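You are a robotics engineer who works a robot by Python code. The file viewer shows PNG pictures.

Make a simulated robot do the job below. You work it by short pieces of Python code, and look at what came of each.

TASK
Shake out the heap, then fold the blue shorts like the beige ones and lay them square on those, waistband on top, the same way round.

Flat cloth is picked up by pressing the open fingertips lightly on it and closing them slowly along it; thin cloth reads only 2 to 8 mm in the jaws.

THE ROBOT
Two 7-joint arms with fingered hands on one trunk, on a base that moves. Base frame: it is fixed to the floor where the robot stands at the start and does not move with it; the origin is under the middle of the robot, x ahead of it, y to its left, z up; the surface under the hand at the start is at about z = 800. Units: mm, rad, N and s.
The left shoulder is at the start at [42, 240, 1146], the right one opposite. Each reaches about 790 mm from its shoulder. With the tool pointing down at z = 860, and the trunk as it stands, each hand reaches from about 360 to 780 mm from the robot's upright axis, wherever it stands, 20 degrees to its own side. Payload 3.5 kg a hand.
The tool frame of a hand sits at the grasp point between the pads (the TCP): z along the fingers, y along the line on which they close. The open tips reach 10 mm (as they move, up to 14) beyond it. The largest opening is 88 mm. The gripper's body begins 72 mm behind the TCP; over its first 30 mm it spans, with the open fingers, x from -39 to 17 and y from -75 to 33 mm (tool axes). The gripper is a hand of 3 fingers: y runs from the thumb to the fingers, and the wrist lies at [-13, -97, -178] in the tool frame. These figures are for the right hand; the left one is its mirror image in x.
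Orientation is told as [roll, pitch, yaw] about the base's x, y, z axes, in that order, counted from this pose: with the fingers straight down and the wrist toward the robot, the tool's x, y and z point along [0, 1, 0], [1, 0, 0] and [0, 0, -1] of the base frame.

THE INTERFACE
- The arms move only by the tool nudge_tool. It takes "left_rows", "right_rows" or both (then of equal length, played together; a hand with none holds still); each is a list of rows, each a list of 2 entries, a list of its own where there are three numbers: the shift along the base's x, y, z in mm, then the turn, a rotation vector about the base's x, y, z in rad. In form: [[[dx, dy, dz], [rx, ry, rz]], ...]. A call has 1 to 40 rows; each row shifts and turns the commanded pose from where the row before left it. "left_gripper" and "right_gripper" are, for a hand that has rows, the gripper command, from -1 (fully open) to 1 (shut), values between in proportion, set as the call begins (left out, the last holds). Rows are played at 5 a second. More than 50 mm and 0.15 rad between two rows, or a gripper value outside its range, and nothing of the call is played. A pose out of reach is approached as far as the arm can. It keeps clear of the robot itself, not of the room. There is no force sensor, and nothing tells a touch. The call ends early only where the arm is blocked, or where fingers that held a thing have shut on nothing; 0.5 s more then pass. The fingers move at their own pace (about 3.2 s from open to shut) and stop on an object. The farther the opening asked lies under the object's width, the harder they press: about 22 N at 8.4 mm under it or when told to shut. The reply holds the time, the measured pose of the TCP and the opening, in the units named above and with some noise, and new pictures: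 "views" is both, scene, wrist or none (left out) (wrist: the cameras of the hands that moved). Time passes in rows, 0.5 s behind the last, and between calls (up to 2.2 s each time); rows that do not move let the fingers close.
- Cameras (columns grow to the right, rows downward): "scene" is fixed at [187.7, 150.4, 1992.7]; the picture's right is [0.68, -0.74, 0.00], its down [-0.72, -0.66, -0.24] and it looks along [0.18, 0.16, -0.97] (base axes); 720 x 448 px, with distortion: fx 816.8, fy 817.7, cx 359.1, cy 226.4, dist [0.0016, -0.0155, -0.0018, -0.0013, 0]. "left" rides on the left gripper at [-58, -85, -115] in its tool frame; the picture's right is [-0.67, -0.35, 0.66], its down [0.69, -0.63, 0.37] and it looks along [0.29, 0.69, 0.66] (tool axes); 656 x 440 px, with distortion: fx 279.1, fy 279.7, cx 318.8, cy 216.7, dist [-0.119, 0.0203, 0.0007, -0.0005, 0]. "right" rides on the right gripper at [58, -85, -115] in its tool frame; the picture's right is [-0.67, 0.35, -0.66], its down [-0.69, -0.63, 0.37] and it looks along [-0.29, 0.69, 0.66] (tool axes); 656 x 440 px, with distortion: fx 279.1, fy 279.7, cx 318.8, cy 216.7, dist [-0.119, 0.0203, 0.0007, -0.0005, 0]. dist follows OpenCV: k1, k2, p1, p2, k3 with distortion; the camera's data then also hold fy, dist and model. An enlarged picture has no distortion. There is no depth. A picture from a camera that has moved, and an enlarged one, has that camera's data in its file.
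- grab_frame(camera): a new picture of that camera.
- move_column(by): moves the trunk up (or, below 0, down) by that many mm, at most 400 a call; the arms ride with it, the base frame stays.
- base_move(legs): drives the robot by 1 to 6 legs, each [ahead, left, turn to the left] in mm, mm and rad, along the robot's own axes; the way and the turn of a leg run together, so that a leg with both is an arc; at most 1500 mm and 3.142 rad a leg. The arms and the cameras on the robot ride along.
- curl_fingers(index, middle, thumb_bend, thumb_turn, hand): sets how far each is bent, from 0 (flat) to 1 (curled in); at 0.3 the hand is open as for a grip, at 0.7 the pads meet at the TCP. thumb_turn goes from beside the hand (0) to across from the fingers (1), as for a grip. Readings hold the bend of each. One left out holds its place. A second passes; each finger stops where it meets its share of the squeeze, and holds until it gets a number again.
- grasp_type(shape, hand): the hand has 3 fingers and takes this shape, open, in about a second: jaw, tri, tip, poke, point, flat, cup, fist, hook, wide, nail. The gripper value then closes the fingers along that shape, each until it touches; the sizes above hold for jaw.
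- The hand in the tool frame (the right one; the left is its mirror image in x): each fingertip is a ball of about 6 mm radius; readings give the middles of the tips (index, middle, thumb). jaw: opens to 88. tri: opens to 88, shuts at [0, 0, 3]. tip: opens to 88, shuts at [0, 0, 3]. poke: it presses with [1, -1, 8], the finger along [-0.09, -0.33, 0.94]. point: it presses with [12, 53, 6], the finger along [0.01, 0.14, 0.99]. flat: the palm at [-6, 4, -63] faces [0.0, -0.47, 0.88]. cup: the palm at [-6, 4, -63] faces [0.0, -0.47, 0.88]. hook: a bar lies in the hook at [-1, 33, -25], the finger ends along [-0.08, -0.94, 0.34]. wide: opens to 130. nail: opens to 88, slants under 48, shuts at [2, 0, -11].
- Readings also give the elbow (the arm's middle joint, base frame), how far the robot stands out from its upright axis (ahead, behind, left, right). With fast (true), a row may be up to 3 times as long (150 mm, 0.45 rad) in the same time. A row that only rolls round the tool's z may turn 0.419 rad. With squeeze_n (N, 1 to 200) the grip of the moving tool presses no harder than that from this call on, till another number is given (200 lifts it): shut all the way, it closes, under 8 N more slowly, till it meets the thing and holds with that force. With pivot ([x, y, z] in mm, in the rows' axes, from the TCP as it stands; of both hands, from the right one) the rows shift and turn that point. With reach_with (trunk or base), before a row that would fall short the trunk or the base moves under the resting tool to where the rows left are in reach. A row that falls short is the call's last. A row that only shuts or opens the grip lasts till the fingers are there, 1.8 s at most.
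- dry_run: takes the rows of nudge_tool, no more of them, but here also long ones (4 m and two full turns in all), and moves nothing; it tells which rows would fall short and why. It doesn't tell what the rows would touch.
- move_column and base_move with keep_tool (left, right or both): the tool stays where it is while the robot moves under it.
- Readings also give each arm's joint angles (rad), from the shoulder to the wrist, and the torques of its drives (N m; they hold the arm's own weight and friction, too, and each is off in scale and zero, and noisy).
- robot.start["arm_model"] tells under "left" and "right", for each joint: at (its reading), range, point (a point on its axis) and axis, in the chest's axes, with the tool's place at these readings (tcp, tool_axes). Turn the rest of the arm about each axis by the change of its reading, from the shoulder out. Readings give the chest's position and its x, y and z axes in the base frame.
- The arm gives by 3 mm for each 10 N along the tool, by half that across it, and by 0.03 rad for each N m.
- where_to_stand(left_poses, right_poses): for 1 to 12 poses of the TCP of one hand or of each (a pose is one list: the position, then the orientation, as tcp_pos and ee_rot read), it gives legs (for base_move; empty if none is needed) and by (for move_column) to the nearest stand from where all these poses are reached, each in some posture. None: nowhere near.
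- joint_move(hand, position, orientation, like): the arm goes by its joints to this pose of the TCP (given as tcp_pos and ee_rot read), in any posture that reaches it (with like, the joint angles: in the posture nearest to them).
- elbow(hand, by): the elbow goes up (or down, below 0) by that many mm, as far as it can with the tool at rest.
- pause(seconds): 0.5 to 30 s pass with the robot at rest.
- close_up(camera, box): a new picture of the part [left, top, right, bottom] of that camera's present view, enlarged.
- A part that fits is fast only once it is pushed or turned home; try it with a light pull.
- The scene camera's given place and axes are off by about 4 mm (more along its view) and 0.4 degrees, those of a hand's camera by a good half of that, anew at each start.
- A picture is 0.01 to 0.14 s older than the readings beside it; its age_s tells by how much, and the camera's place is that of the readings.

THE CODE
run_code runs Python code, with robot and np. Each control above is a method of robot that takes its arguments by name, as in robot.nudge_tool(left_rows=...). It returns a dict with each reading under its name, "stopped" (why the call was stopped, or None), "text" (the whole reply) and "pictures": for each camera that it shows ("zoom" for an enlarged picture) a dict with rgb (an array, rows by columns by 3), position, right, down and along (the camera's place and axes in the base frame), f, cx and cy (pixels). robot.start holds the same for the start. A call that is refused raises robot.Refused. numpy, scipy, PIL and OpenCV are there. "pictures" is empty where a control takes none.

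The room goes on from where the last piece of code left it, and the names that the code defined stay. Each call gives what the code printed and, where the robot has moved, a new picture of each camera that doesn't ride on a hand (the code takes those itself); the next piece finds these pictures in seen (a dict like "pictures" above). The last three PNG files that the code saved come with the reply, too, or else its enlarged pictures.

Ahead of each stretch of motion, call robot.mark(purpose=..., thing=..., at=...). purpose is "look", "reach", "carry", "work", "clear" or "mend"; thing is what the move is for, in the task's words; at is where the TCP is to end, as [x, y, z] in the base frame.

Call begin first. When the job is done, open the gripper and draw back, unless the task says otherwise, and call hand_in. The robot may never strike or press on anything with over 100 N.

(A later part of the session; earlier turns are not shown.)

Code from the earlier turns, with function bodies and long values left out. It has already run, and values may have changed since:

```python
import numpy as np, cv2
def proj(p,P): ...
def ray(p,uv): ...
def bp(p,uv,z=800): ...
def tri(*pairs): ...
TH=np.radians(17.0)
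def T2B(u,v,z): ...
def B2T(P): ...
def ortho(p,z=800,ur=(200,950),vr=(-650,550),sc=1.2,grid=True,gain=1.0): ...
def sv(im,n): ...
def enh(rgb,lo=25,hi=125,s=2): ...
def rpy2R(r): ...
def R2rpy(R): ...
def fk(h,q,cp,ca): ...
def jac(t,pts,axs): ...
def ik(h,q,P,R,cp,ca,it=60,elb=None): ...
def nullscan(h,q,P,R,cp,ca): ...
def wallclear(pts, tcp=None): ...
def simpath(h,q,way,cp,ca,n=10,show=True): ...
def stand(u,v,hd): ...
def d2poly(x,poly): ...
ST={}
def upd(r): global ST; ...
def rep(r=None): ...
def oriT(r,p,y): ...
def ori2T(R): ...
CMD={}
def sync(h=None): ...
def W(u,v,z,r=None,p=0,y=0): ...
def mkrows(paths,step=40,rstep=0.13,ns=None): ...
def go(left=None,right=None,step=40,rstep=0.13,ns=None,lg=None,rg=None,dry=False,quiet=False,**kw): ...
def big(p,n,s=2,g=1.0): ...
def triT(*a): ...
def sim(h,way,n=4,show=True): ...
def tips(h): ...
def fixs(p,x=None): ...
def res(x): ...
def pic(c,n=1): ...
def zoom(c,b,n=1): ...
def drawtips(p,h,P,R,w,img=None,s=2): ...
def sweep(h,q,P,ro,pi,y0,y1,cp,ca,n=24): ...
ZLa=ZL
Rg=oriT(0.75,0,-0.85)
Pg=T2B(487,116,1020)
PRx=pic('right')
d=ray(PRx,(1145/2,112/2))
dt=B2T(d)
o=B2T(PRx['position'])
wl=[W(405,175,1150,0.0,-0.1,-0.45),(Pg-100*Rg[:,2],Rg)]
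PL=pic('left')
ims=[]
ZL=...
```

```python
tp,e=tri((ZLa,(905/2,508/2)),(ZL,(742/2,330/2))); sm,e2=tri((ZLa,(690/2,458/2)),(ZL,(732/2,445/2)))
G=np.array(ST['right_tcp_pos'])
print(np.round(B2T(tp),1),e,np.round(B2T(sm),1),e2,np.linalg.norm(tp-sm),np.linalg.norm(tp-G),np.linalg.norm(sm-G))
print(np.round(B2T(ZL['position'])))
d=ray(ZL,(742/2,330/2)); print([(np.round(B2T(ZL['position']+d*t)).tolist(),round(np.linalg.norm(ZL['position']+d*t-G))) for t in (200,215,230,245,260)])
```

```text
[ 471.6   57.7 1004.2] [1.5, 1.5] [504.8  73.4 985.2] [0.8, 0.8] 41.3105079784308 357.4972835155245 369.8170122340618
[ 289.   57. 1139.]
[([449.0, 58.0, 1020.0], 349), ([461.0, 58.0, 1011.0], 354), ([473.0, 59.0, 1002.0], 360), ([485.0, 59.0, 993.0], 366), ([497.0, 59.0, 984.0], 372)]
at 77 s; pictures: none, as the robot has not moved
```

```python
Rg=oriT(0.85,0,-1.05); Pg=T2B(492,66,1008)
q,mc=sim('left',[(Pg-45*Rg[:,2],Rg),(Pg,Rg)],1)
go(left=[(Pg-42*Rg[:,2],Rg)],step=22)
ZLb=ZL
ZL=zoom('left',[270,170,480,370],1); sv(drawtips(ZL,'left',Pg,Rg,55,enh(ZL['rgb'],0,100,2)),'a.png')
```

```text
[ 463.   49. 1038.] elb [ 240.  345. 1107.] clr 154 e 0.0 [ 0.75  0.72 -0.96  2.22  0.61 -1.64  0.54]
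   [ 492.   66. 1008.] elb [ 235.  356. 1112.] clr 143 e 0.0 [ 0.74  0.76 -0.99  2.1   0.52 -1.42  0.47]
left tcp [ 464.5   50.4 1037. ] rot [ 0.852  0.    -0.759] w 55.1 elb [ 239.  345. 1107.] clr 154 q [ 0.75  0.71 -0.96  2.22  0.61 -1.64  0.53]
right tcp [ 559.5   59.6 1350.7] rot [ 0.222 -0.852 -0.103] w 0.0 elb [ 246. -161. 1487.] clr 348 q [ 2.43  0.21 -1.93  1.36 -2.65  1.69 -1.52]
t 78.4 base [  6. -44.] 0.297 chest [ -13.  -45. 1269.]
["left joints allow a turn about the tool's z of: [3.491, -1.745]"]
at 78 s; pictures: scene, a.png
```

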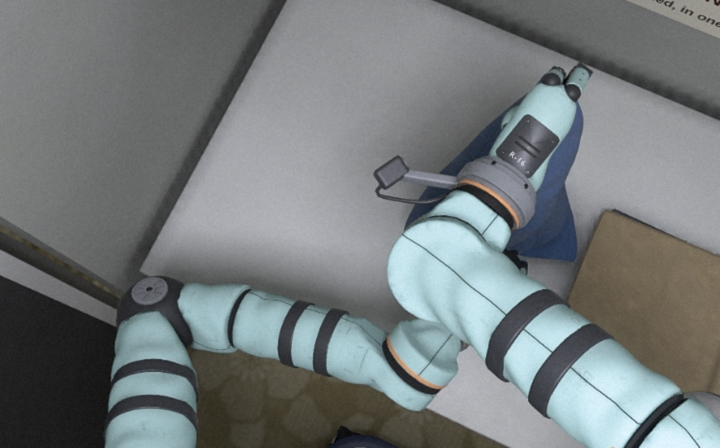

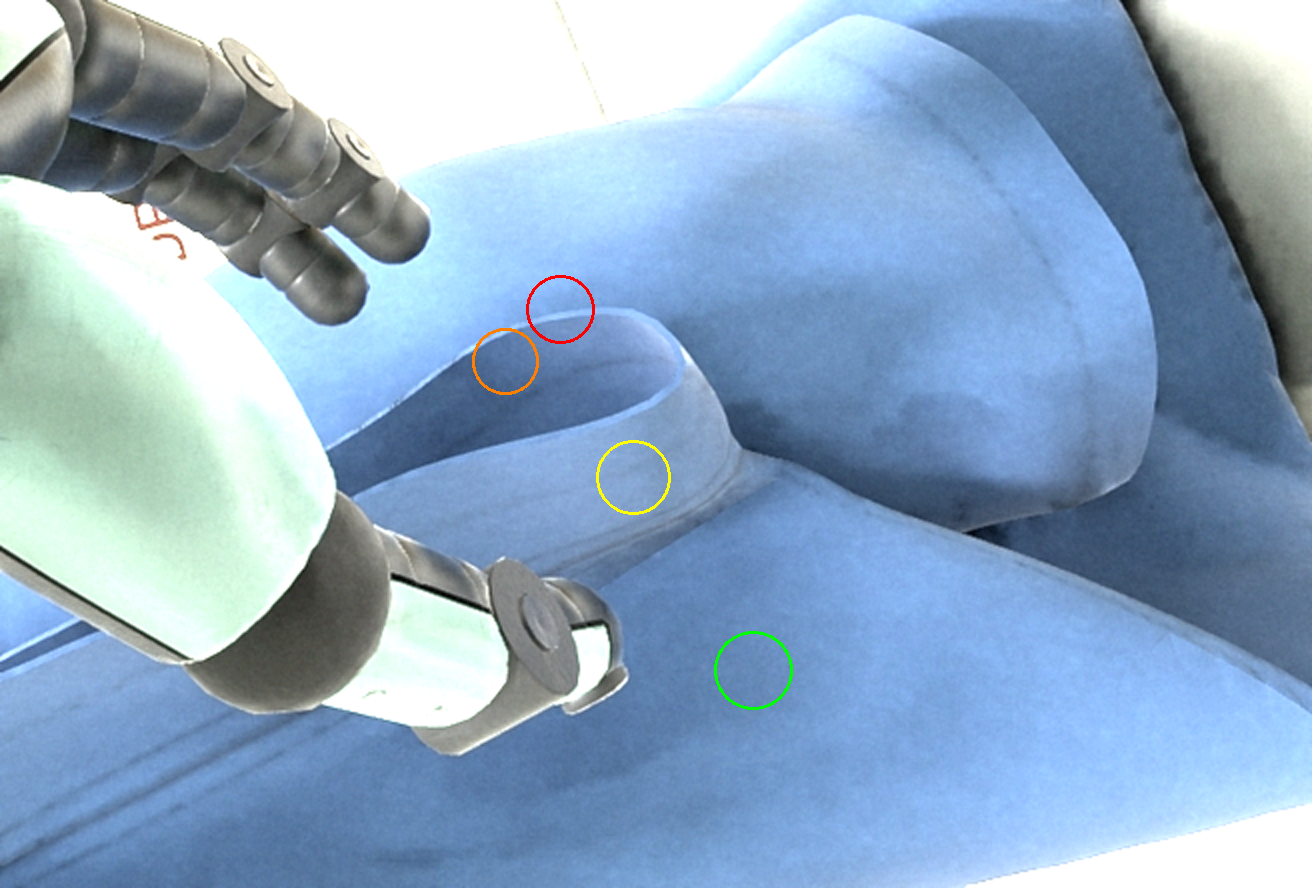

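```python
def intool(X,P=None,R=None): return np.round(Rg.T@(X-Pg),1)
for nm,a,b in [('tip',(742,330),(686,365)),('seam',(732,445),(738,450)),('far side',(610,237),(605,312)),('near side',(610,378),(600,425))]:
    X,e=tri((ZLb,np.array(a)/2),(ZL,np.array(b)/2)); print(nm,np.round(B2T(X),1),e,intool(X))
print(intool(tp),intool(sm))
X,e=tri((ZLa,(905/2,508/2)),(ZL,(686/2,365/2))); print(np.round(B2T(X),1),e,intool(X))
print(np.round(B2T(ZL['position'])))
```

```text
tip [475.5  56.6 999.1] [2.1, 2.1] [-19.2  -0.   -8.4]
seam [505.8  71.5 983.1] [2.5, 2.5] [-9.   2.1 27.5]
far side [497.5  41.6 999. ] [1.1, 1.1] [-11.6  23.9   0.4]
near side [ 489.4   59.3 1009.8] [1.3, 1.3] [-2.3  4.5 -5.4]
[-17.3  -3.  -13.9] [-7.3 -0.  26.1]
[474.3  53.9 999.7] [0.9, 0.9] [-20.3   1.7 -10.6]
[ 314.   64. 1069.]
at 78 s; pictures: none, as the robot has not moved
```

```python
Pg=Pg+Rg@np.array([0,6,12.])
go(left=[(Pg,Rg)],step=14)
ZL=zoom('left',[250,170,460,370],1); sv(enh(ZL['rgb'],0,100,2),'a.png')
```

```text
left tcp [ 503.    66.1 1001.2] rot [ 0.852  0.    -0.758] w 55.1 elb [ 236.  352. 1111.] clr 147 q [ 0.74  0.74 -0.99  2.06  0.51 -1.39  0.45]
right tcp [ 559.7   59.8 1350.6] rot [ 0.222 -0.852 -0.101] w 0.0 elb [ 245. -162. 1488.] clr 348 q [ 2.43  0.21 -1.93  1.36 -2.65  1.69 -1.52]
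t 79.6 base [  6. -44.] 0.297 chest [ -13.  -45. 1269.]
["left joints allow a turn about the tool's z of: [5.061, -1.745]"]
at 80 s; pictures: scene, a.png
```

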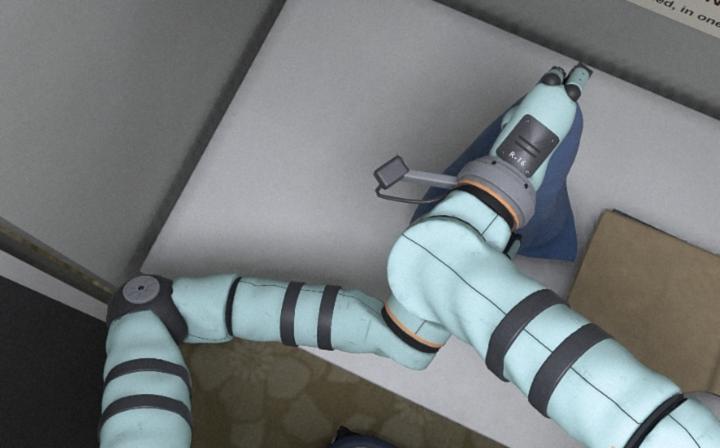

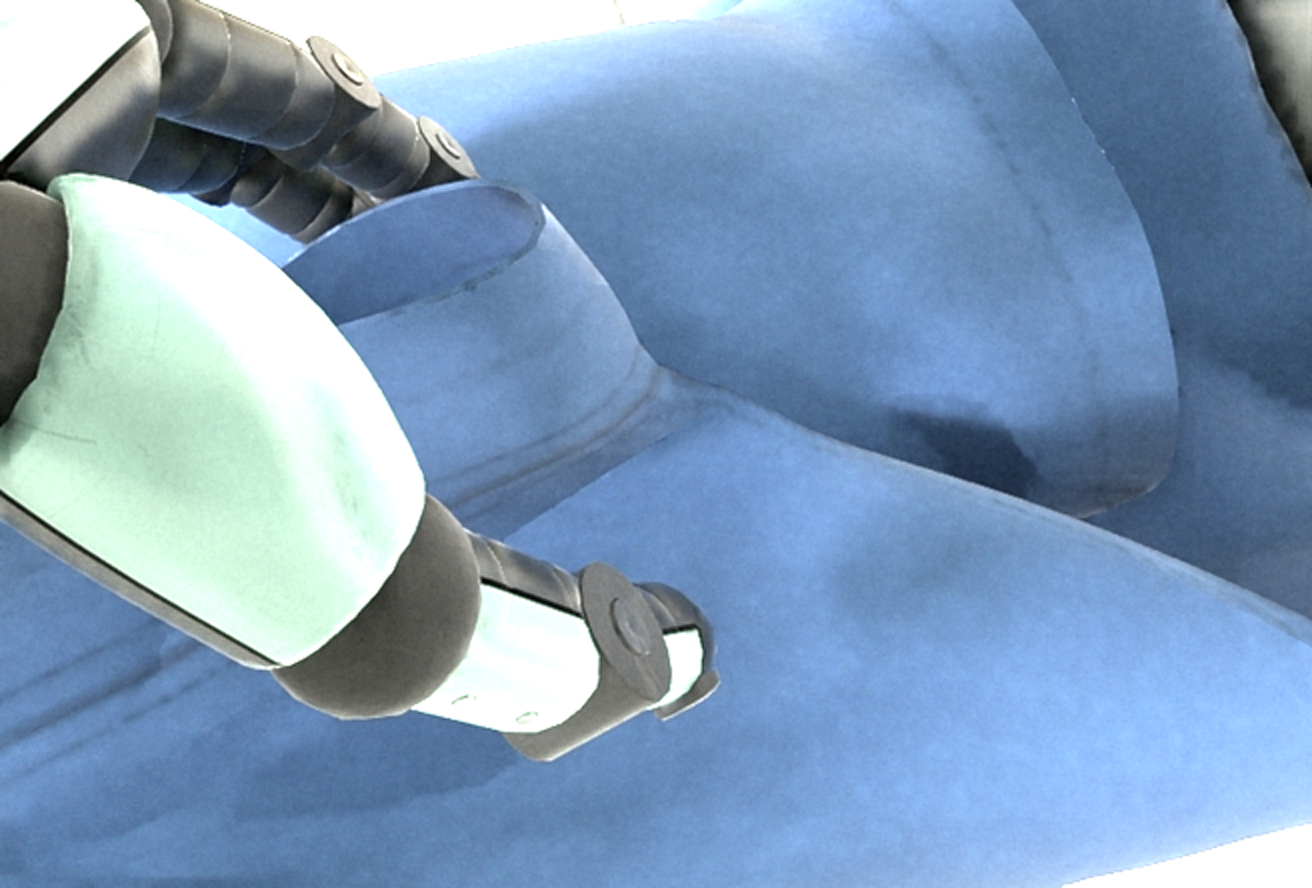

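```python
go(left=[(Pg,Rg)],ns=[2],lg=1)
print(ST['left_bend'],ST['left_fingertips'])
ZL=zoom('left',[250,170,460,370],1); sv(enh(ZL['rgb'],0,100,2),'a.png')
GL=np.array(ST['left_tcp_pos']); G=np.array(ST['right_tcp_pos']); print(np.linalg.norm(G-GL))
```

```text
left tcp [ 502.6   65.7 1001.7] rot [ 0.85   0.    -0.759] w 0.0 elb [ 237.  353. 1111.] clr 147 q [ 0.75  0.74 -0.99  2.06  0.51 -1.39  0.45]
right tcp [ 559.6   59.7 1350.6] rot [ 0.222 -0.852 -0.103] w 0.0 elb [ 246. -161. 1488.] clr 348 q [ 2.43  0.21 -1.93  1.36 -2.65  1.69 -1.52]
t 85.0 base [  6. -44.] 0.297 chest [ -13.  -45. 1269.]
["left joints allow a turn about the tool's z of: [5.061, -1.745]"]
[0.7, 0.71, 0.7, 1.0] [[-6.5, 1.4, 2.9], [8.2, 1.4, 3.6], [-0.1, -9.0, 3.8]]
353.5812636438757
at 85 s; pictures: scene, a.png
```

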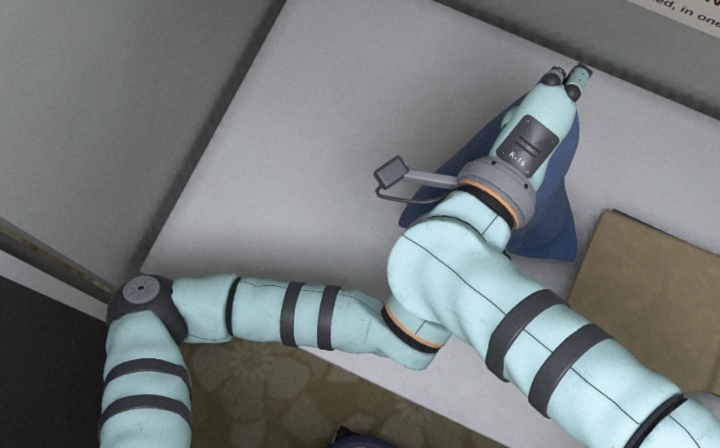

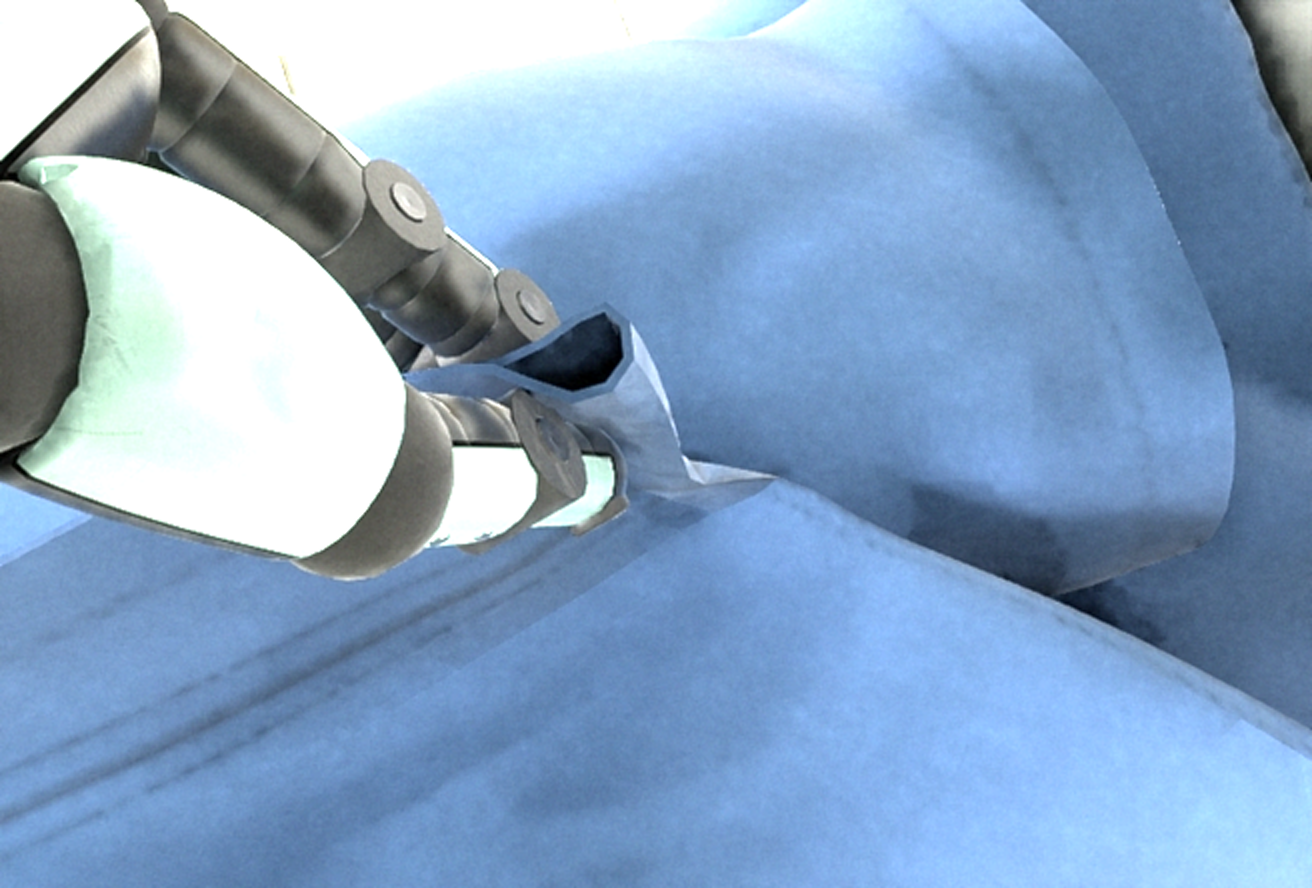

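```python
wl=[W(495,160,1100,0.6,-0.05,-1.15),W(485,205,1240,0.35,-0.2,-1.3),W(475,215,1380,0.15,-0.35,-1.45)]
wr=[W(535,-10,1375,0.15,-0.7,-0.1),W(505,-80,1385,0.1,-0.6,0.15),W(485,-120,1380,0.05,-0.5,0.35)]
q,mc=sim('left',wl,2); q,mc=sim('right',wr,2)
print([round(np.linalg.norm(a[0]-b[0])) for a,b in zip(wl,wr)])
r=go(left=wl,right=wr,dry=True)
```

```text
[ 498.  112. 1052.] elb [ 224.  407. 1168.] clr 96 e 0.0 [ 0.79  1.   -0.87  2.15  0.84 -1.24  0.34]
   [ 495.  160. 1100.] elb [ 197.  447. 1233.] clr 77 e 0.0 [ 0.85  1.26 -0.79  2.14  1.23 -1.02  0.12]
   [ 490.  182. 1170.] elb [ 176.  462. 1287.] clr 72 e 0.0 [ 0.97  1.43 -0.74  2.05  1.79 -0.94 -0.23]
   [ 485.  205. 1240.] elb [ 169.  463. 1311.] clr 62 e 0.0 [ 1.05  1.48 -0.66  1.86  2.32 -1.12 -0.47]
   [ 480.  210. 1310.] elb [ 188.  451. 1328.] clr 60 e 0.0 [ 1.22  1.44 -0.65  1.64  2.64 -1.42 -0.46]
   [ 475.  215. 1380.] elb [ 223.  427. 1339.] clr 72 e 0.001 [ 1.37  1.31 -0.57  1.37  2.86 -1.79 -0.28]
   [ 546.   24. 1364.] elb [ 248. -225. 1512.] clr 323 e 0.0 [ 2.43  0.44 -1.88  1.59 -2.65  1.56 -1.51]
   [ 535.  -10. 1375.] elb [ 245. -289. 1521.] clr 272 e 0.0 [ 2.42  0.65 -1.82  1.75 -2.6   1.42 -1.57]
   [ 520.  -45. 1380.] elb [ 234. -345. 1521.] clr 216 e 0.0 [ 2.4   0.84 -1.79  1.89 -2.55  1.28 -1.64]
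   [ 505.  -80. 1385.] elb [ 218. -398. 1513.] clr 167 e 0.0 [ 2.38  1.03 -1.76  1.98 -2.44  1.13 -1.77]
   [ 495. -100. 1382.] elb [ 206. -425. 1504.] clr 143 e 0.0 [ 2.37  1.13 -1.75  2.02 -2.31  1.02 -1.9 ]
   [ 485. -120. 1380.] elb [ 192. -449. 1496.] clr 127 e 0.0 [ 2.36  1.22 -1.75  2.03 -2.15  0.92 -2.08]
[326, 320, 335]
12 rows: every row is in reach
at 85 s; pictures: scene
```

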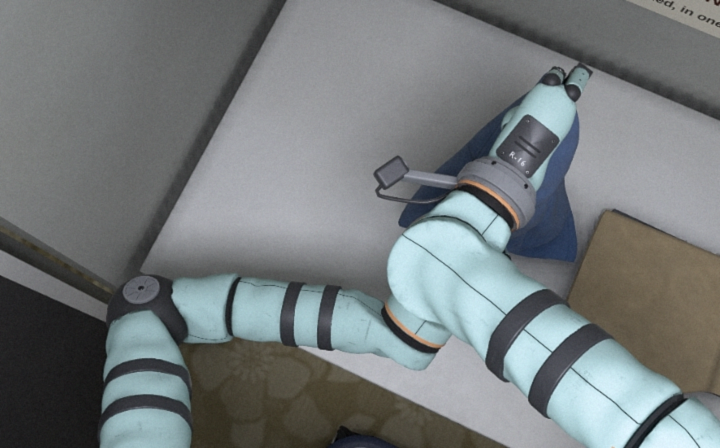

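```python
cp,ca=ST['chest position'],ST['chest axes']
wl=[W(500,140,1100,0.6,-0.1,-1.1),W(495,190,1240,0.35,-0.3,-1.2),W(490,200,1380,0.15,-0.5,-1.3)]
for k,q,pts in nullscan('left',ST['left_joint angles'],*CMD['left'],cp,ca):
    z=pts[3][2]
    if abs(k) in (2,3,4,5,6,8) and z<1110:
        q2,mc=simpath('left',q,wl,cp,ca,4,False); t,R,p2,_=fk('left',q2,cp,ca)
        print(k,np.round(B2T(pts[3])),np.round(q,2),'->',round(mc),np.round(q2,2),np.round(B2T(p2[3])),np.round(np.linalg.norm(t-wl[-1][0]),1))
```

```text
-8 [ 159.  268. 1005.] [ 0.38  0.33 -0.51  2.02  0.44 -1.43 -0.16] -> 108 [ 1.13  0.93  0.08  1.48  2.45 -1.98  0.11] [ 274.  384. 1250.] 0.0
-6 [ 178.  297. 1026.] [ 0.45  0.45 -0.62  2.03  0.46 -1.42 -0.  ] -> 86 [ 1.13  1.05 -0.05  1.48  2.5  -1.82 -0.  ] [ 256.  405. 1266.] 0.0
-5 [ 188.  310. 1038.] [ 0.49  0.51 -0.67  2.03  0.47 -1.41  0.08] -> 77 [ 1.13  1.11 -0.12  1.48  2.53 -1.74 -0.06] [ 248.  413. 1275.] 0.0
-4 [ 198.  321. 1051.] [ 0.54  0.56 -0.73  2.03  0.48 -1.41  0.15] -> 70 [ 1.15  1.16 -0.2   1.48  2.56 -1.67 -0.11] [ 239.  421. 1284.] 0.0
-3 [ 208.  331. 1065.] [ 0.59  0.62 -0.79  2.04  0.48 -1.4   0.23] -> 65 [ 1.16  1.22 -0.28  1.48  2.6  -1.61 -0.17] [ 231.  427. 1295.] 0.0
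-2 [ 218.  340. 1079.] [ 0.64  0.66 -0.85  2.04  0.49 -1.39  0.3 ] -> 62 [ 1.19  1.27 -0.36  1.48  2.64 -1.54 -0.23] [ 222.  433. 1306.] 0.0
at 85 s; pictures: none, as the robot has not moved
```

```python
robot.mark(purpose='work',thing='shake out the blue shorts',at=list(T2B(490,200,1380)))
r=robot.elbow(hand='left',by=-110); rep(r)
wr=[W(540,-20,1375,0.15,-0.7,-0.1),W(510,-95,1385,0.1,-0.6,0.15),W(495,-135,1380,0.05,-0.5,0.35)]
print([round(np.linalg.norm(a[0]-b[0])) for a,b in zip(wl,wr)])
q,mc=sim('left',wl,4,False); q2,mc2=sim('right',wr,4,False); print(mc,mc2)
r=go(left=wl,right=wr,dry=True)
if mc>90 and mc2>90 and 'every row' in r['text']:
    go(left=wl,right=wr,step=32)
    big(pic('left'),'a.png',g=1.5); big(pic('right'),'b.png',g=1.5)
```

```text
left tcp [ 502.5   65.9 1001.3] rot [ 0.848  0.    -0.759] w 0.0 elb [ 158.  267. 1004.] clr 252 q [ 0.38  0.32 -0.5   2.04  0.44 -1.44 -0.18]
right tcp [ 559.7   59.6 1350.4] rot [ 0.222 -0.852 -0.101] w 0.0 elb [ 246. -161. 1487.] clr 348 q [ 2.43  0.21 -1.93  1.36 -2.65  1.69 -1.52]
t 86.5 base [  6. -44.] 0.297 chest [ -14.  -45. 1268.]
[321, 320, 335]
109.83267860924508 122.3602790200696
12 rows: every row is in reach
left tcp [ 490.   200.2 1381.7] rot [ 0.157 -0.503 -1.009] w 0.0 elb [ 272.  386. 1253.] clr 108 q [ 1.13  0.94  0.07  1.48  2.46 -1.97  0.11]
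right tcp [ 494.5 -135.2 1381.7] rot [ 0.052 -0.503  0.646] w 0.0 elb [ 175. -452. 1506.] clr 133 q [ 2.46  1.25 -1.9   2.02 -2.08  0.8  -2.08]
t 90.3 base [  6. -44.] 0.297 chest [ -13.  -45. 1269.]
["left joints allow a turn about the tool's z of: [0.524, -2.967]", "right joints allow a turn about the tool's z of: [5.76, -0.349]"]
at 91 s; pictures: scene, a.png, b.png
```

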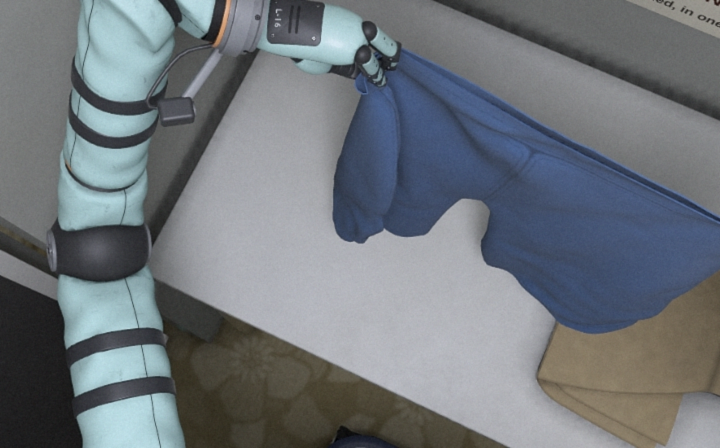

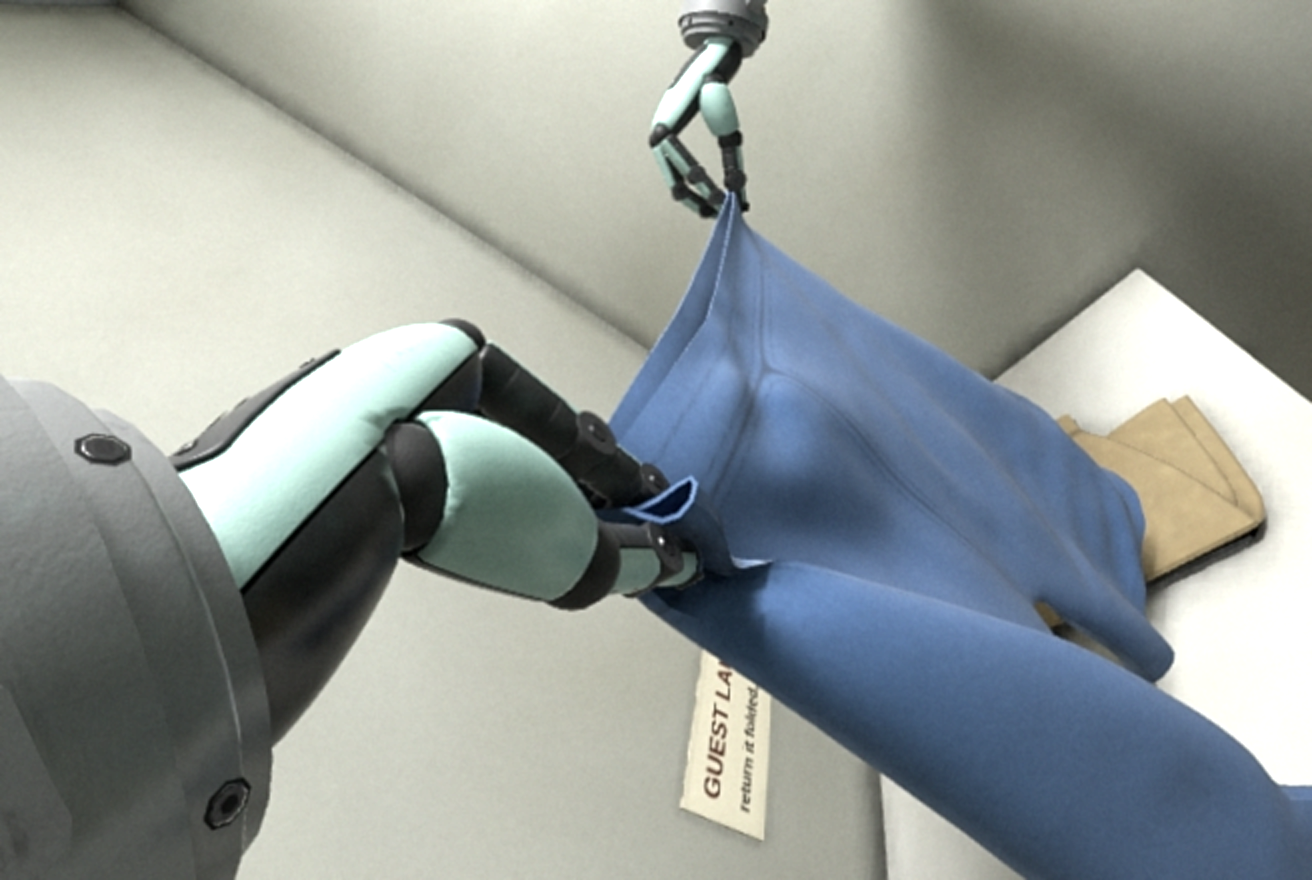

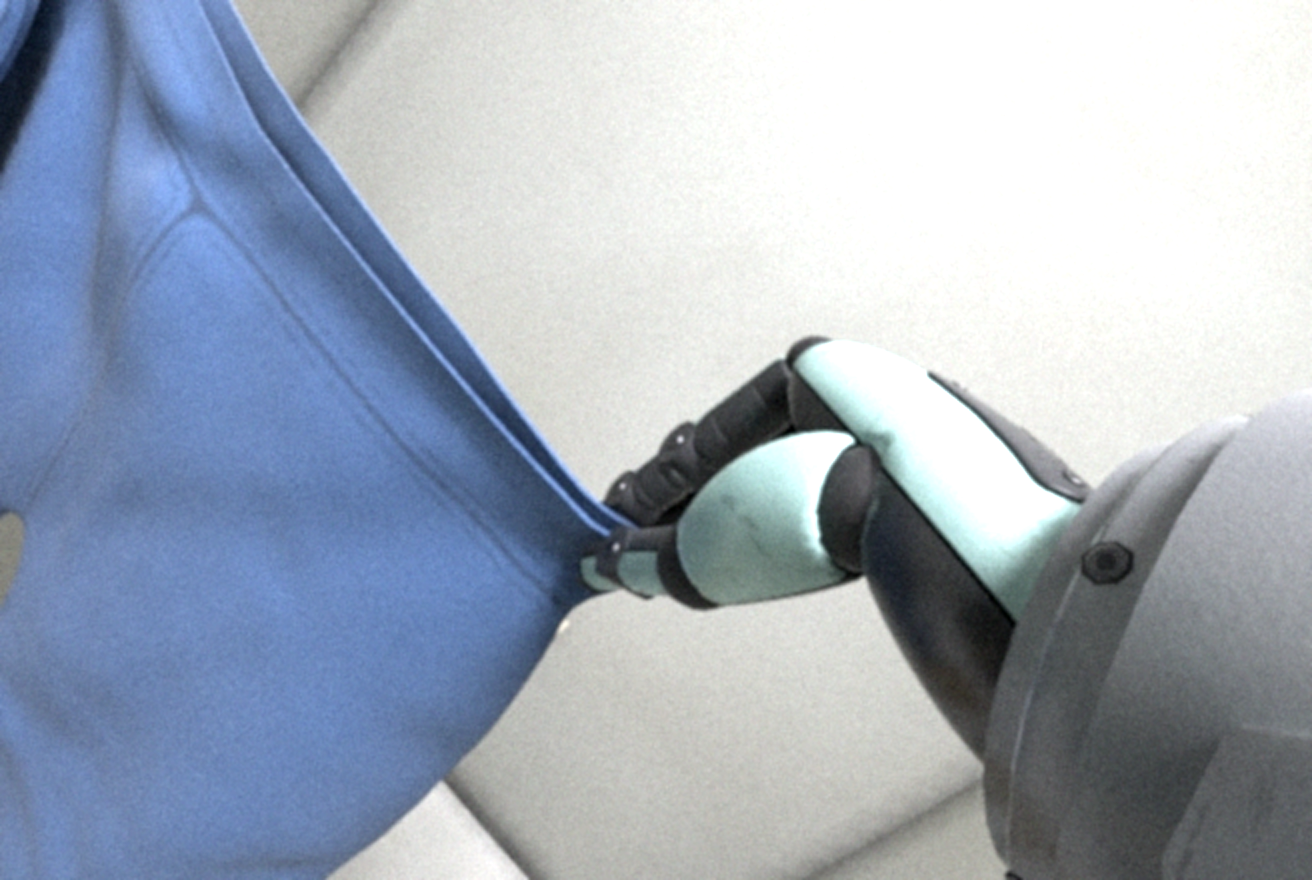

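```python
ZA=zoom('scene',[300,20,720,350],1); sv(enh(ZA['rgb'],10,150),'a.png')
ZA2=zoom('scene',[320,30,480,250],1); sv(enh(ZA2['rgb'],10,150),'b.png')
```

```text
at 94 s; pictures: a.png, b.png
```

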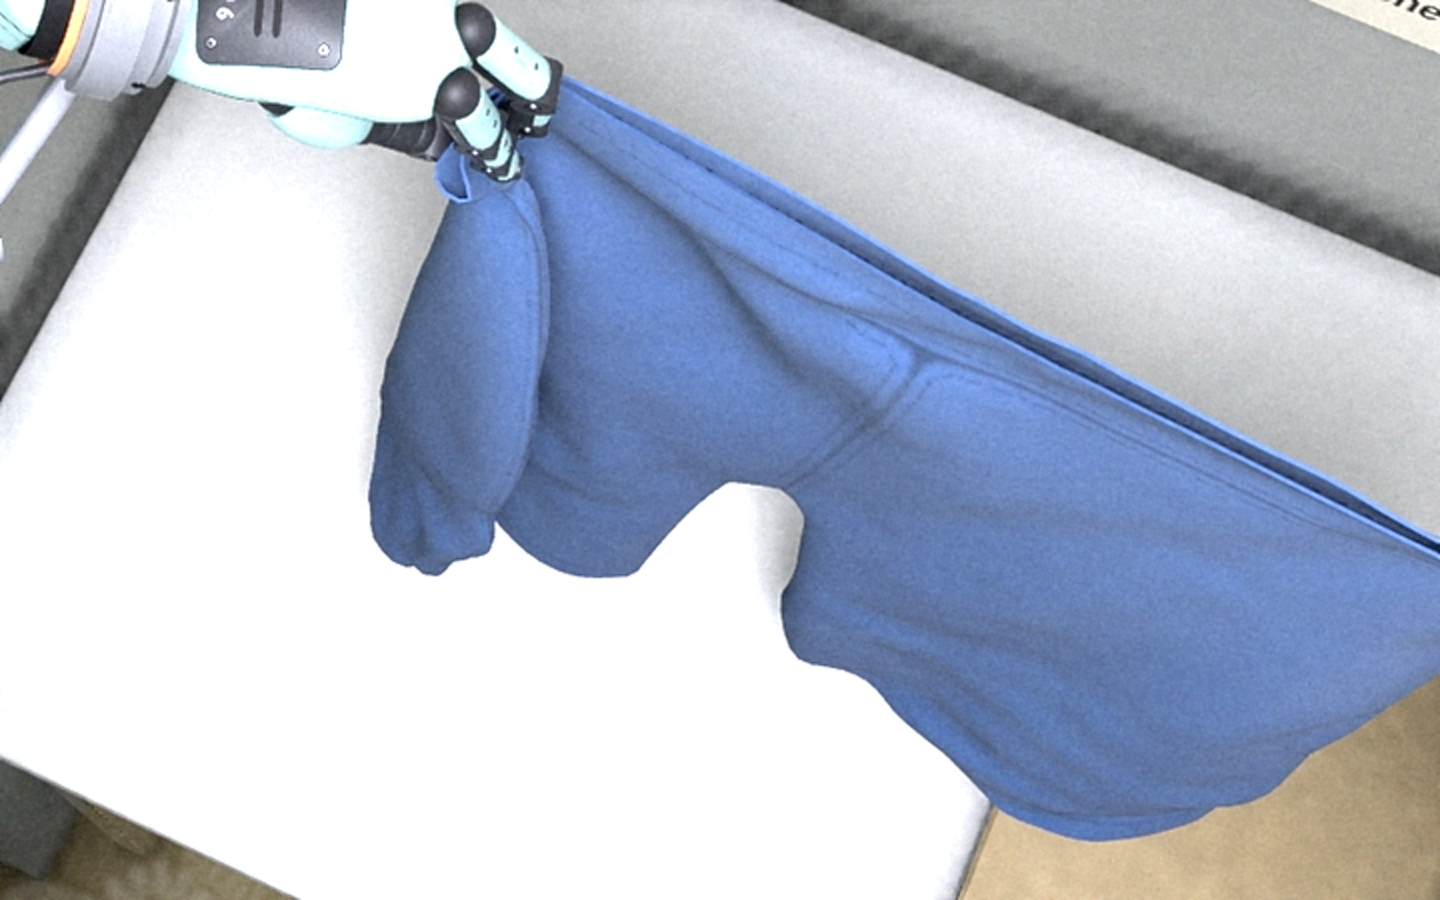

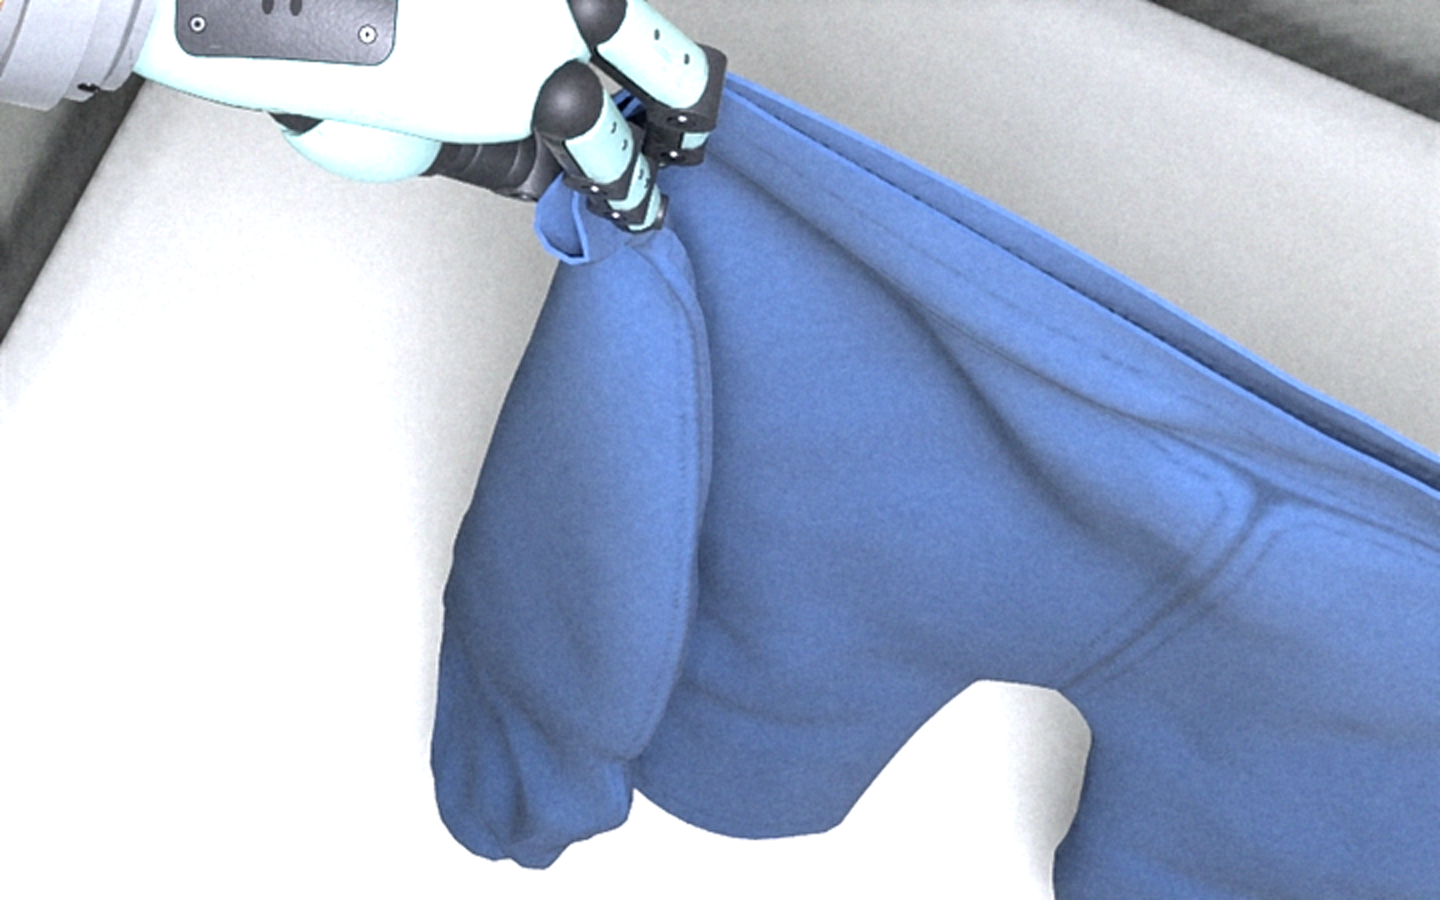

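```python
def scanp(h,q,P,R,cp,ca,stp=3):
    last=None
    for k,q,pts in nullscan(h,q,P,R,cp,ca)[::stp]:
        if last is not None and np.allclose(last,q,atol=2e-2): continue
        last=q; print('  ',k,np.round(q,2),np.round(B2T(pts[3])),round(wallclear(pts)))
print('now'); scanp('left',ST['left_joint angles'],*CMD['left'],ST['chest position'],ST['chest axes'])
cp,ca=stand(60,0,TH)
for nm,w in [('table',W(650,345,815,0,0.1,-1.1)),('mid',W(650,185,985,0,0,-1.1)),('end',W(650,20,820,0,0,-1.1))]:
    print(nm); q,e,_=ik('left',[1.3,1.0,-1.0,1.3,1.5,-0.8,0.3],*w,cp,ca,300); print(e); scanp('left',q,*w,cp,ca,4)
```

```text
now
   -40 [ 1.41  1.45 -0.8   1.5   2.86 -1.33 -0.48] [ 191.  443. 1355.] 61
   -10 [ 1.31  1.39 -0.62  1.49  2.78 -1.4  -0.39] [ 201.  441. 1337.] 62
   -7 [ 1.2   1.28 -0.38  1.48  2.66 -1.53 -0.25] [ 220.  434. 1309.] 67
   -4 [ 1.14  1.14 -0.17  1.48  2.55 -1.69 -0.1 ] [ 241.  418. 1281.] 80
   -1 [ 1.13  0.99  0.01  1.48  2.47 -1.9   0.05] [ 265.  394. 1258.] 100
   3 [ 1.15  0.79  0.23  1.48  2.43 -2.21  0.27] [ 294.  354. 1237.] 131
   6 [ 1.19  0.67  0.36  1.48  2.45 -2.46  0.44] [ 311.  323. 1231.] 138
   9 [ 1.23  0.57  0.47  1.48  2.54 -2.71  0.63] [ 322.  298. 1231.] 138
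   12 [ 1.25  0.53  0.51  1.49  2.62 -2.86  0.75] [ 326.  287. 1232.] 138
table
5.759101343037052e-07
   -40 [ 1.43  1.06 -1.82  0.99  2.86 -0.95 -1.12] [ 373.  424. 1138.] 57
   -8 [ 1.34  1.07 -1.62  0.99  2.69 -1.   -1.02] [ 365.  431. 1123.] 52
   -4 [ 1.19  1.05 -1.29  0.99  2.45 -1.12 -0.88] [ 355.  438. 1096.] 47
   1 [ 1.01  0.97 -0.86  0.98  2.17 -1.32 -0.74] [ 344.  434. 1057.] 49
   5 [ 0.9   0.86 -0.52  0.98  1.96 -1.51 -0.65] [ 339.  421. 1024.] 60
   9 [ 0.85  0.71 -0.18  0.97  1.75 -1.72 -0.6 ] [339. 396. 994.] 77
   13 [ 0.84  0.54  0.15  0.97  1.53 -1.93 -0.59] [346. 362. 972.] 77
   17 [ 0.89  0.38  0.48  0.97  1.28 -2.11 -0.62] [358. 323. 964.] 77
   21 [ 0.99  0.25  0.8   0.98  1.   -2.22 -0.72] [374. 286. 971.] 77
   25 [ 1.1   0.16  1.1   0.99  0.7  -2.23 -0.88] [390. 257. 988.] 77
   29 [ 1.22  0.11  1.38  0.99  0.38 -2.18 -1.05] [ 405.  237. 1012.] 77
   33 [ 1.35  0.11  1.65  0.99  0.07 -2.07 -1.24] [ 417.  226. 1039.] 77
   37 [ 1.47  0.13  1.91  0.99 -0.24 -1.94 -1.41] [ 428.  224. 1069.] 77
mid
1.499634138202636e-05
   -40 [ 2.    1.06 -2.09  1.43  2.86 -0.76 -0.75] [ 375.  388. 1270.] 110
   -12 [ 1.92  1.09 -1.96  1.43  2.73 -0.8  -0.65] [ 374.  398. 1256.] 100
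   -8 [ 1.74  1.13 -1.66  1.43  2.5  -0.92 -0.46] [ 372.  415. 1222.] 83
   -4 [ 1.54  1.11 -1.34  1.43  2.31 -1.08 -0.3 ] [ 372.  425. 1184.] 73
   1 [ 1.3   1.03 -0.92  1.43  2.13 -1.33 -0.14] [ 373.  424. 1129.] 74
   5 [ 1.15  0.89 -0.61  1.42  2.   -1.57 -0.03] [ 375.  408. 1082.] 90
   9 [ 1.06  0.71 -0.31  1.41  1.89 -1.86  0.06] [ 379.  377. 1038.] 121
   13 [ 1.02  0.5  -0.04  1.41  1.8  -2.16  0.14] [ 383.  331. 1005.] 167
   17 [ 1.04  0.28  0.23  1.41  1.71 -2.48  0.2 ] [388. 275. 989.] 220
   21 [ 1.11  0.08  0.51  1.41  1.64 -2.79  0.26] [393. 218. 993.] 221
   25 [ 1.14  0.04  0.57  1.42  1.62 -2.86  0.27] [394. 205. 997.] 221
end
1.2921567349389908e-05
   -40 [ 1.05 -0.4   0.71  1.17  0.51 -1.83 -0.61] [332.  95. 969.] 315
   -20 [ 0.96 -0.29  0.45  1.17  0.7  -1.82 -0.47] [334. 124. 951.] 304
   -16 [ 0.91 -0.11  0.13  1.16  0.94 -1.75 -0.31] [342. 170. 939.] 288
   -12 [ 0.91  0.09 -0.19  1.16  1.16 -1.61 -0.19] [356. 219. 944.] 268
   -8 [ 0.98  0.29 -0.51  1.17  1.36 -1.4  -0.11] [375. 263. 967.] 235
   -4 [ 1.1   0.45 -0.84  1.18  1.53 -1.17 -0.08] [ 394.  293. 1005.] 205
   1 [ 1.3   0.57 -1.25  1.18  1.75 -0.88 -0.1 ] [ 416.  307. 1061.] 191
   5 [ 1.47  0.6  -1.56  1.19  1.97 -0.66 -0.19] [ 428.  301. 1104.] 197
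   9 [ 1.61  0.58 -1.83  1.18  2.25 -0.49 -0.36] [ 436.  285. 1138.] 213
   13 [ 1.71  0.54 -2.03  1.18  2.58 -0.39 -0.6 ] [ 439.  268. 1161.] 230
   17 [ 1.77  0.51 -2.14  1.18  2.86 -0.35 -0.81] [ 440.  255. 1173.] 243
at 94 s; pictures: none, as the robot has not moved
```

```python
wl=[W(480,190,1390,0.1,-0.45,-1.5)]; wr=[W(480,-147,1390,0.0,-0.4,-0.1)]
q,mc=sim('left',wl,2); q2,mc2=sim('right',wr,2)
for du,dz in [(60,40),(-50,-50)]:
    print(simpath('left',q,[(wl[0][0]+T2B(du,0,dz),wl[0][1])],ST['chest position'],ST['chest axes'],1)[1],
          simpath('right',q2,[(wr[0][0]+T2B(du,0,dz),wr[0][1])],ST['chest position'],ST['chest axes'],1)[1])
r=go(left=wl,right=wr,dry=True)
```

```text
[ 484.  194. 1387.] elb [ 278.  380. 1268.] clr 112 e 0.0 [ 1.2   0.95  0.01  1.39  2.59 -2.06  0.09]
   [ 480.  190. 1390.] elb [ 284.  373. 1284.] clr 117 e 0.0 [ 1.27  0.95 -0.07  1.29  2.74 -2.16  0.08]
   [ 486. -142. 1387.] elb [ 173. -423. 1529.] clr 160 e 0.0 [ 2.56  1.14 -1.94  2.   -2.12  1.08 -1.99]
   [ 480. -147. 1390.] elb [ 170. -385. 1551.] clr 194 e 0.0 [ 2.64  1.02 -1.99  1.93 -2.08  1.33 -1.96]
   [ 540.  190. 1430.] elb [ 308.  318. 1361.] clr 144 e 0.0 [ 1.62  0.84 -0.2   0.73  2.71 -2.35 -0.05]
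   [ 540. -147. 1430.] elb [ 194. -362. 1546.] clr 207 e 0.0 [ 2.57  0.92 -1.98  1.61 -1.97  1.27 -2.18]
144.01934346660562 207.39282295838
   [ 430.  190. 1340.] elb [ 250.  404. 1227.] clr 94 e 0.0 [ 0.99  0.99  0.07  1.63  2.72 -2.04  0.1 ]
   [ 430. -147. 1340.] elb [ 159. -394. 1553.] clr 192 e 0.0 [ 2.68  1.05 -2.01  2.2  -2.19  1.38 -1.73]
93.998521809768 191.87224720818833
4 rows: every row is in reach
at 97 s; pictures: scene
```

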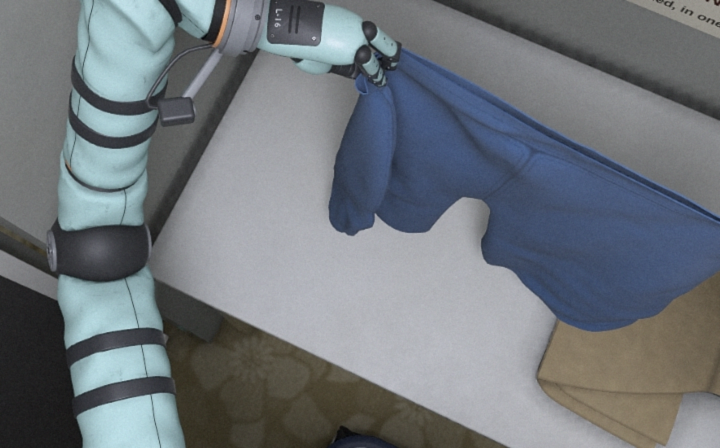

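```python
wl=[W(440,188,1345,0.1,-0.45,-1.5)]; wr=[W(440,-149,1345,0.0,-0.4,-0.1)]
go(left=wl,right=wr,step=25,quiet=True)
up=T2B(75,0,70); z3=[0,0,0]
rows=[]
for i in range(3): rows+=[[up.tolist(),z3],[z3,z3],[(-up).tolist(),z3],[z3,z3]]
r=robot.nudge_tool(left_rows=rows,right_rows=rows,fast=True); rep(r)
big(pic('left'),'a.png',g=1.5); big(pic('right'),'b.png',g=1.5)
```

```text
["left joints allow a turn about the tool's z of: [0.175, -2.618]", "right joints allow a turn about the tool's z of: [5.061, -0.873]"]
left tcp [ 443.8  187.3 1344.8] rot [ 0.106 -0.45  -1.208] w 0.0 elb [ 256.  401. 1236.] clr 99 q [ 1.03  0.98  0.04  1.59  2.71 -2.03  0.09]
right tcp [ 442.3 -150.9 1345.2] rot [ 0.002 -0.401  0.197] w 0.0 elb [ 159. -399. 1549.] clr 183 q [ 2.66  1.07 -2.    2.18 -2.19  1.38 -1.78]
t 102.4 base [  6. -44.] 0.297 chest [ -11.  -46. 1268.]
at 103 s; pictures: scene, a.png, b.png
```

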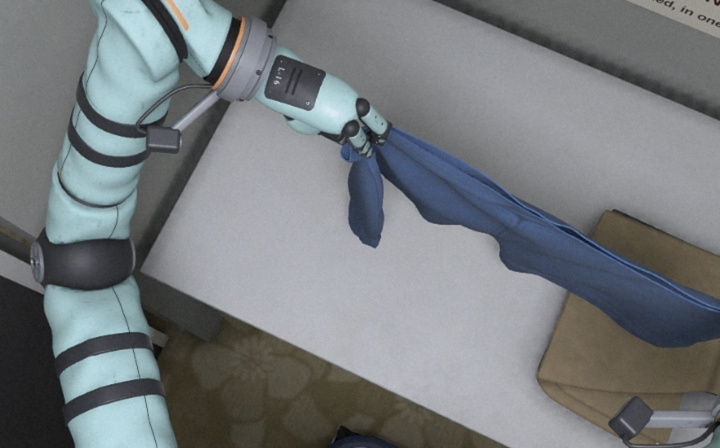

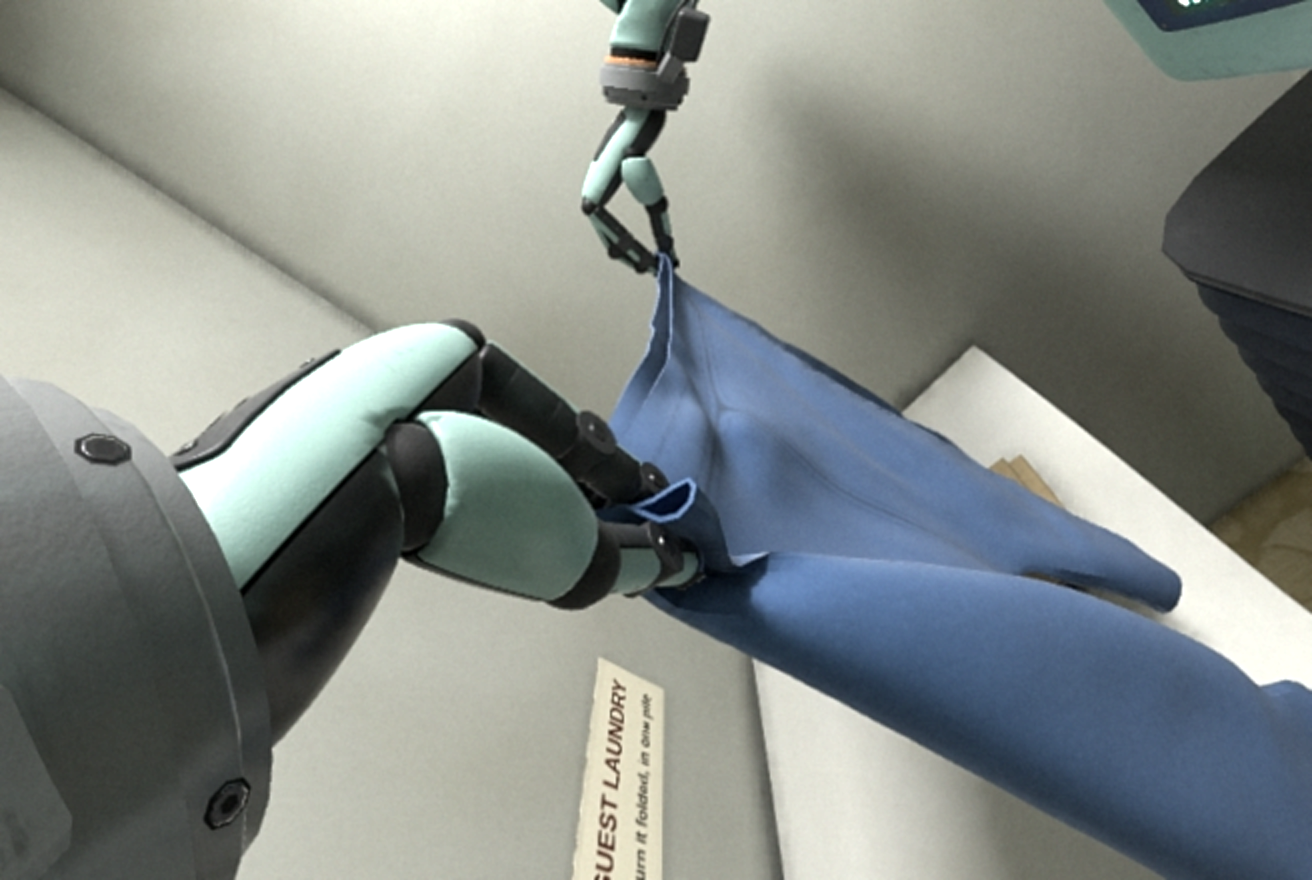

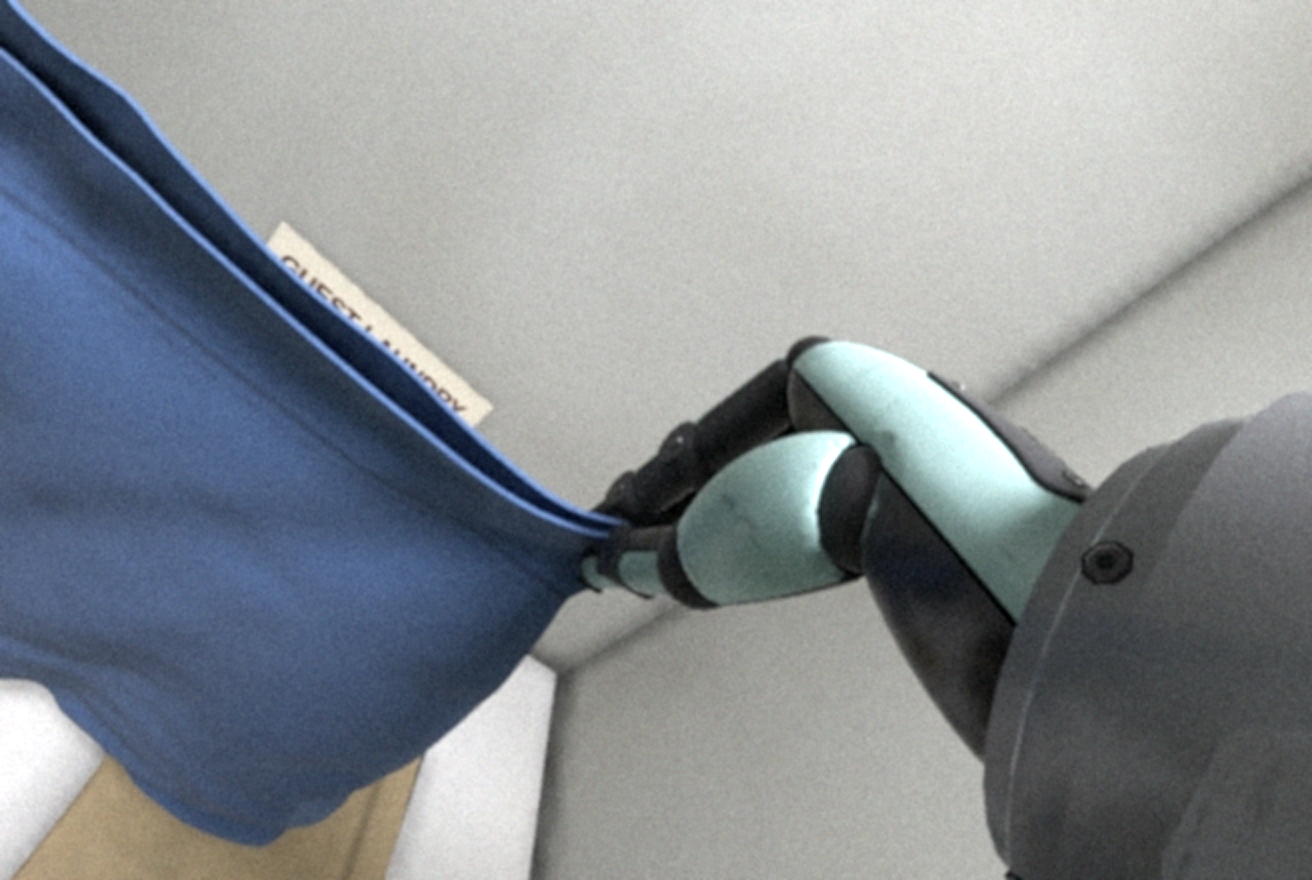

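```python
ZA=zoom('scene',[320,110,720,380],1); sv(enh(ZA['rgb'],10,150),'a.png')
PR=pic('right'); ZR=zoom('right',[0,230,330,440],1); sv(enh(ZR['rgb'],0,130),'b.png')
ZL=zoom('left',[320,110,656,340],1); sv(enh(ZL['rgb'],0,130),'c.png')
```

```text
at 107 s; pictures: a.png, b.png, c.png
```

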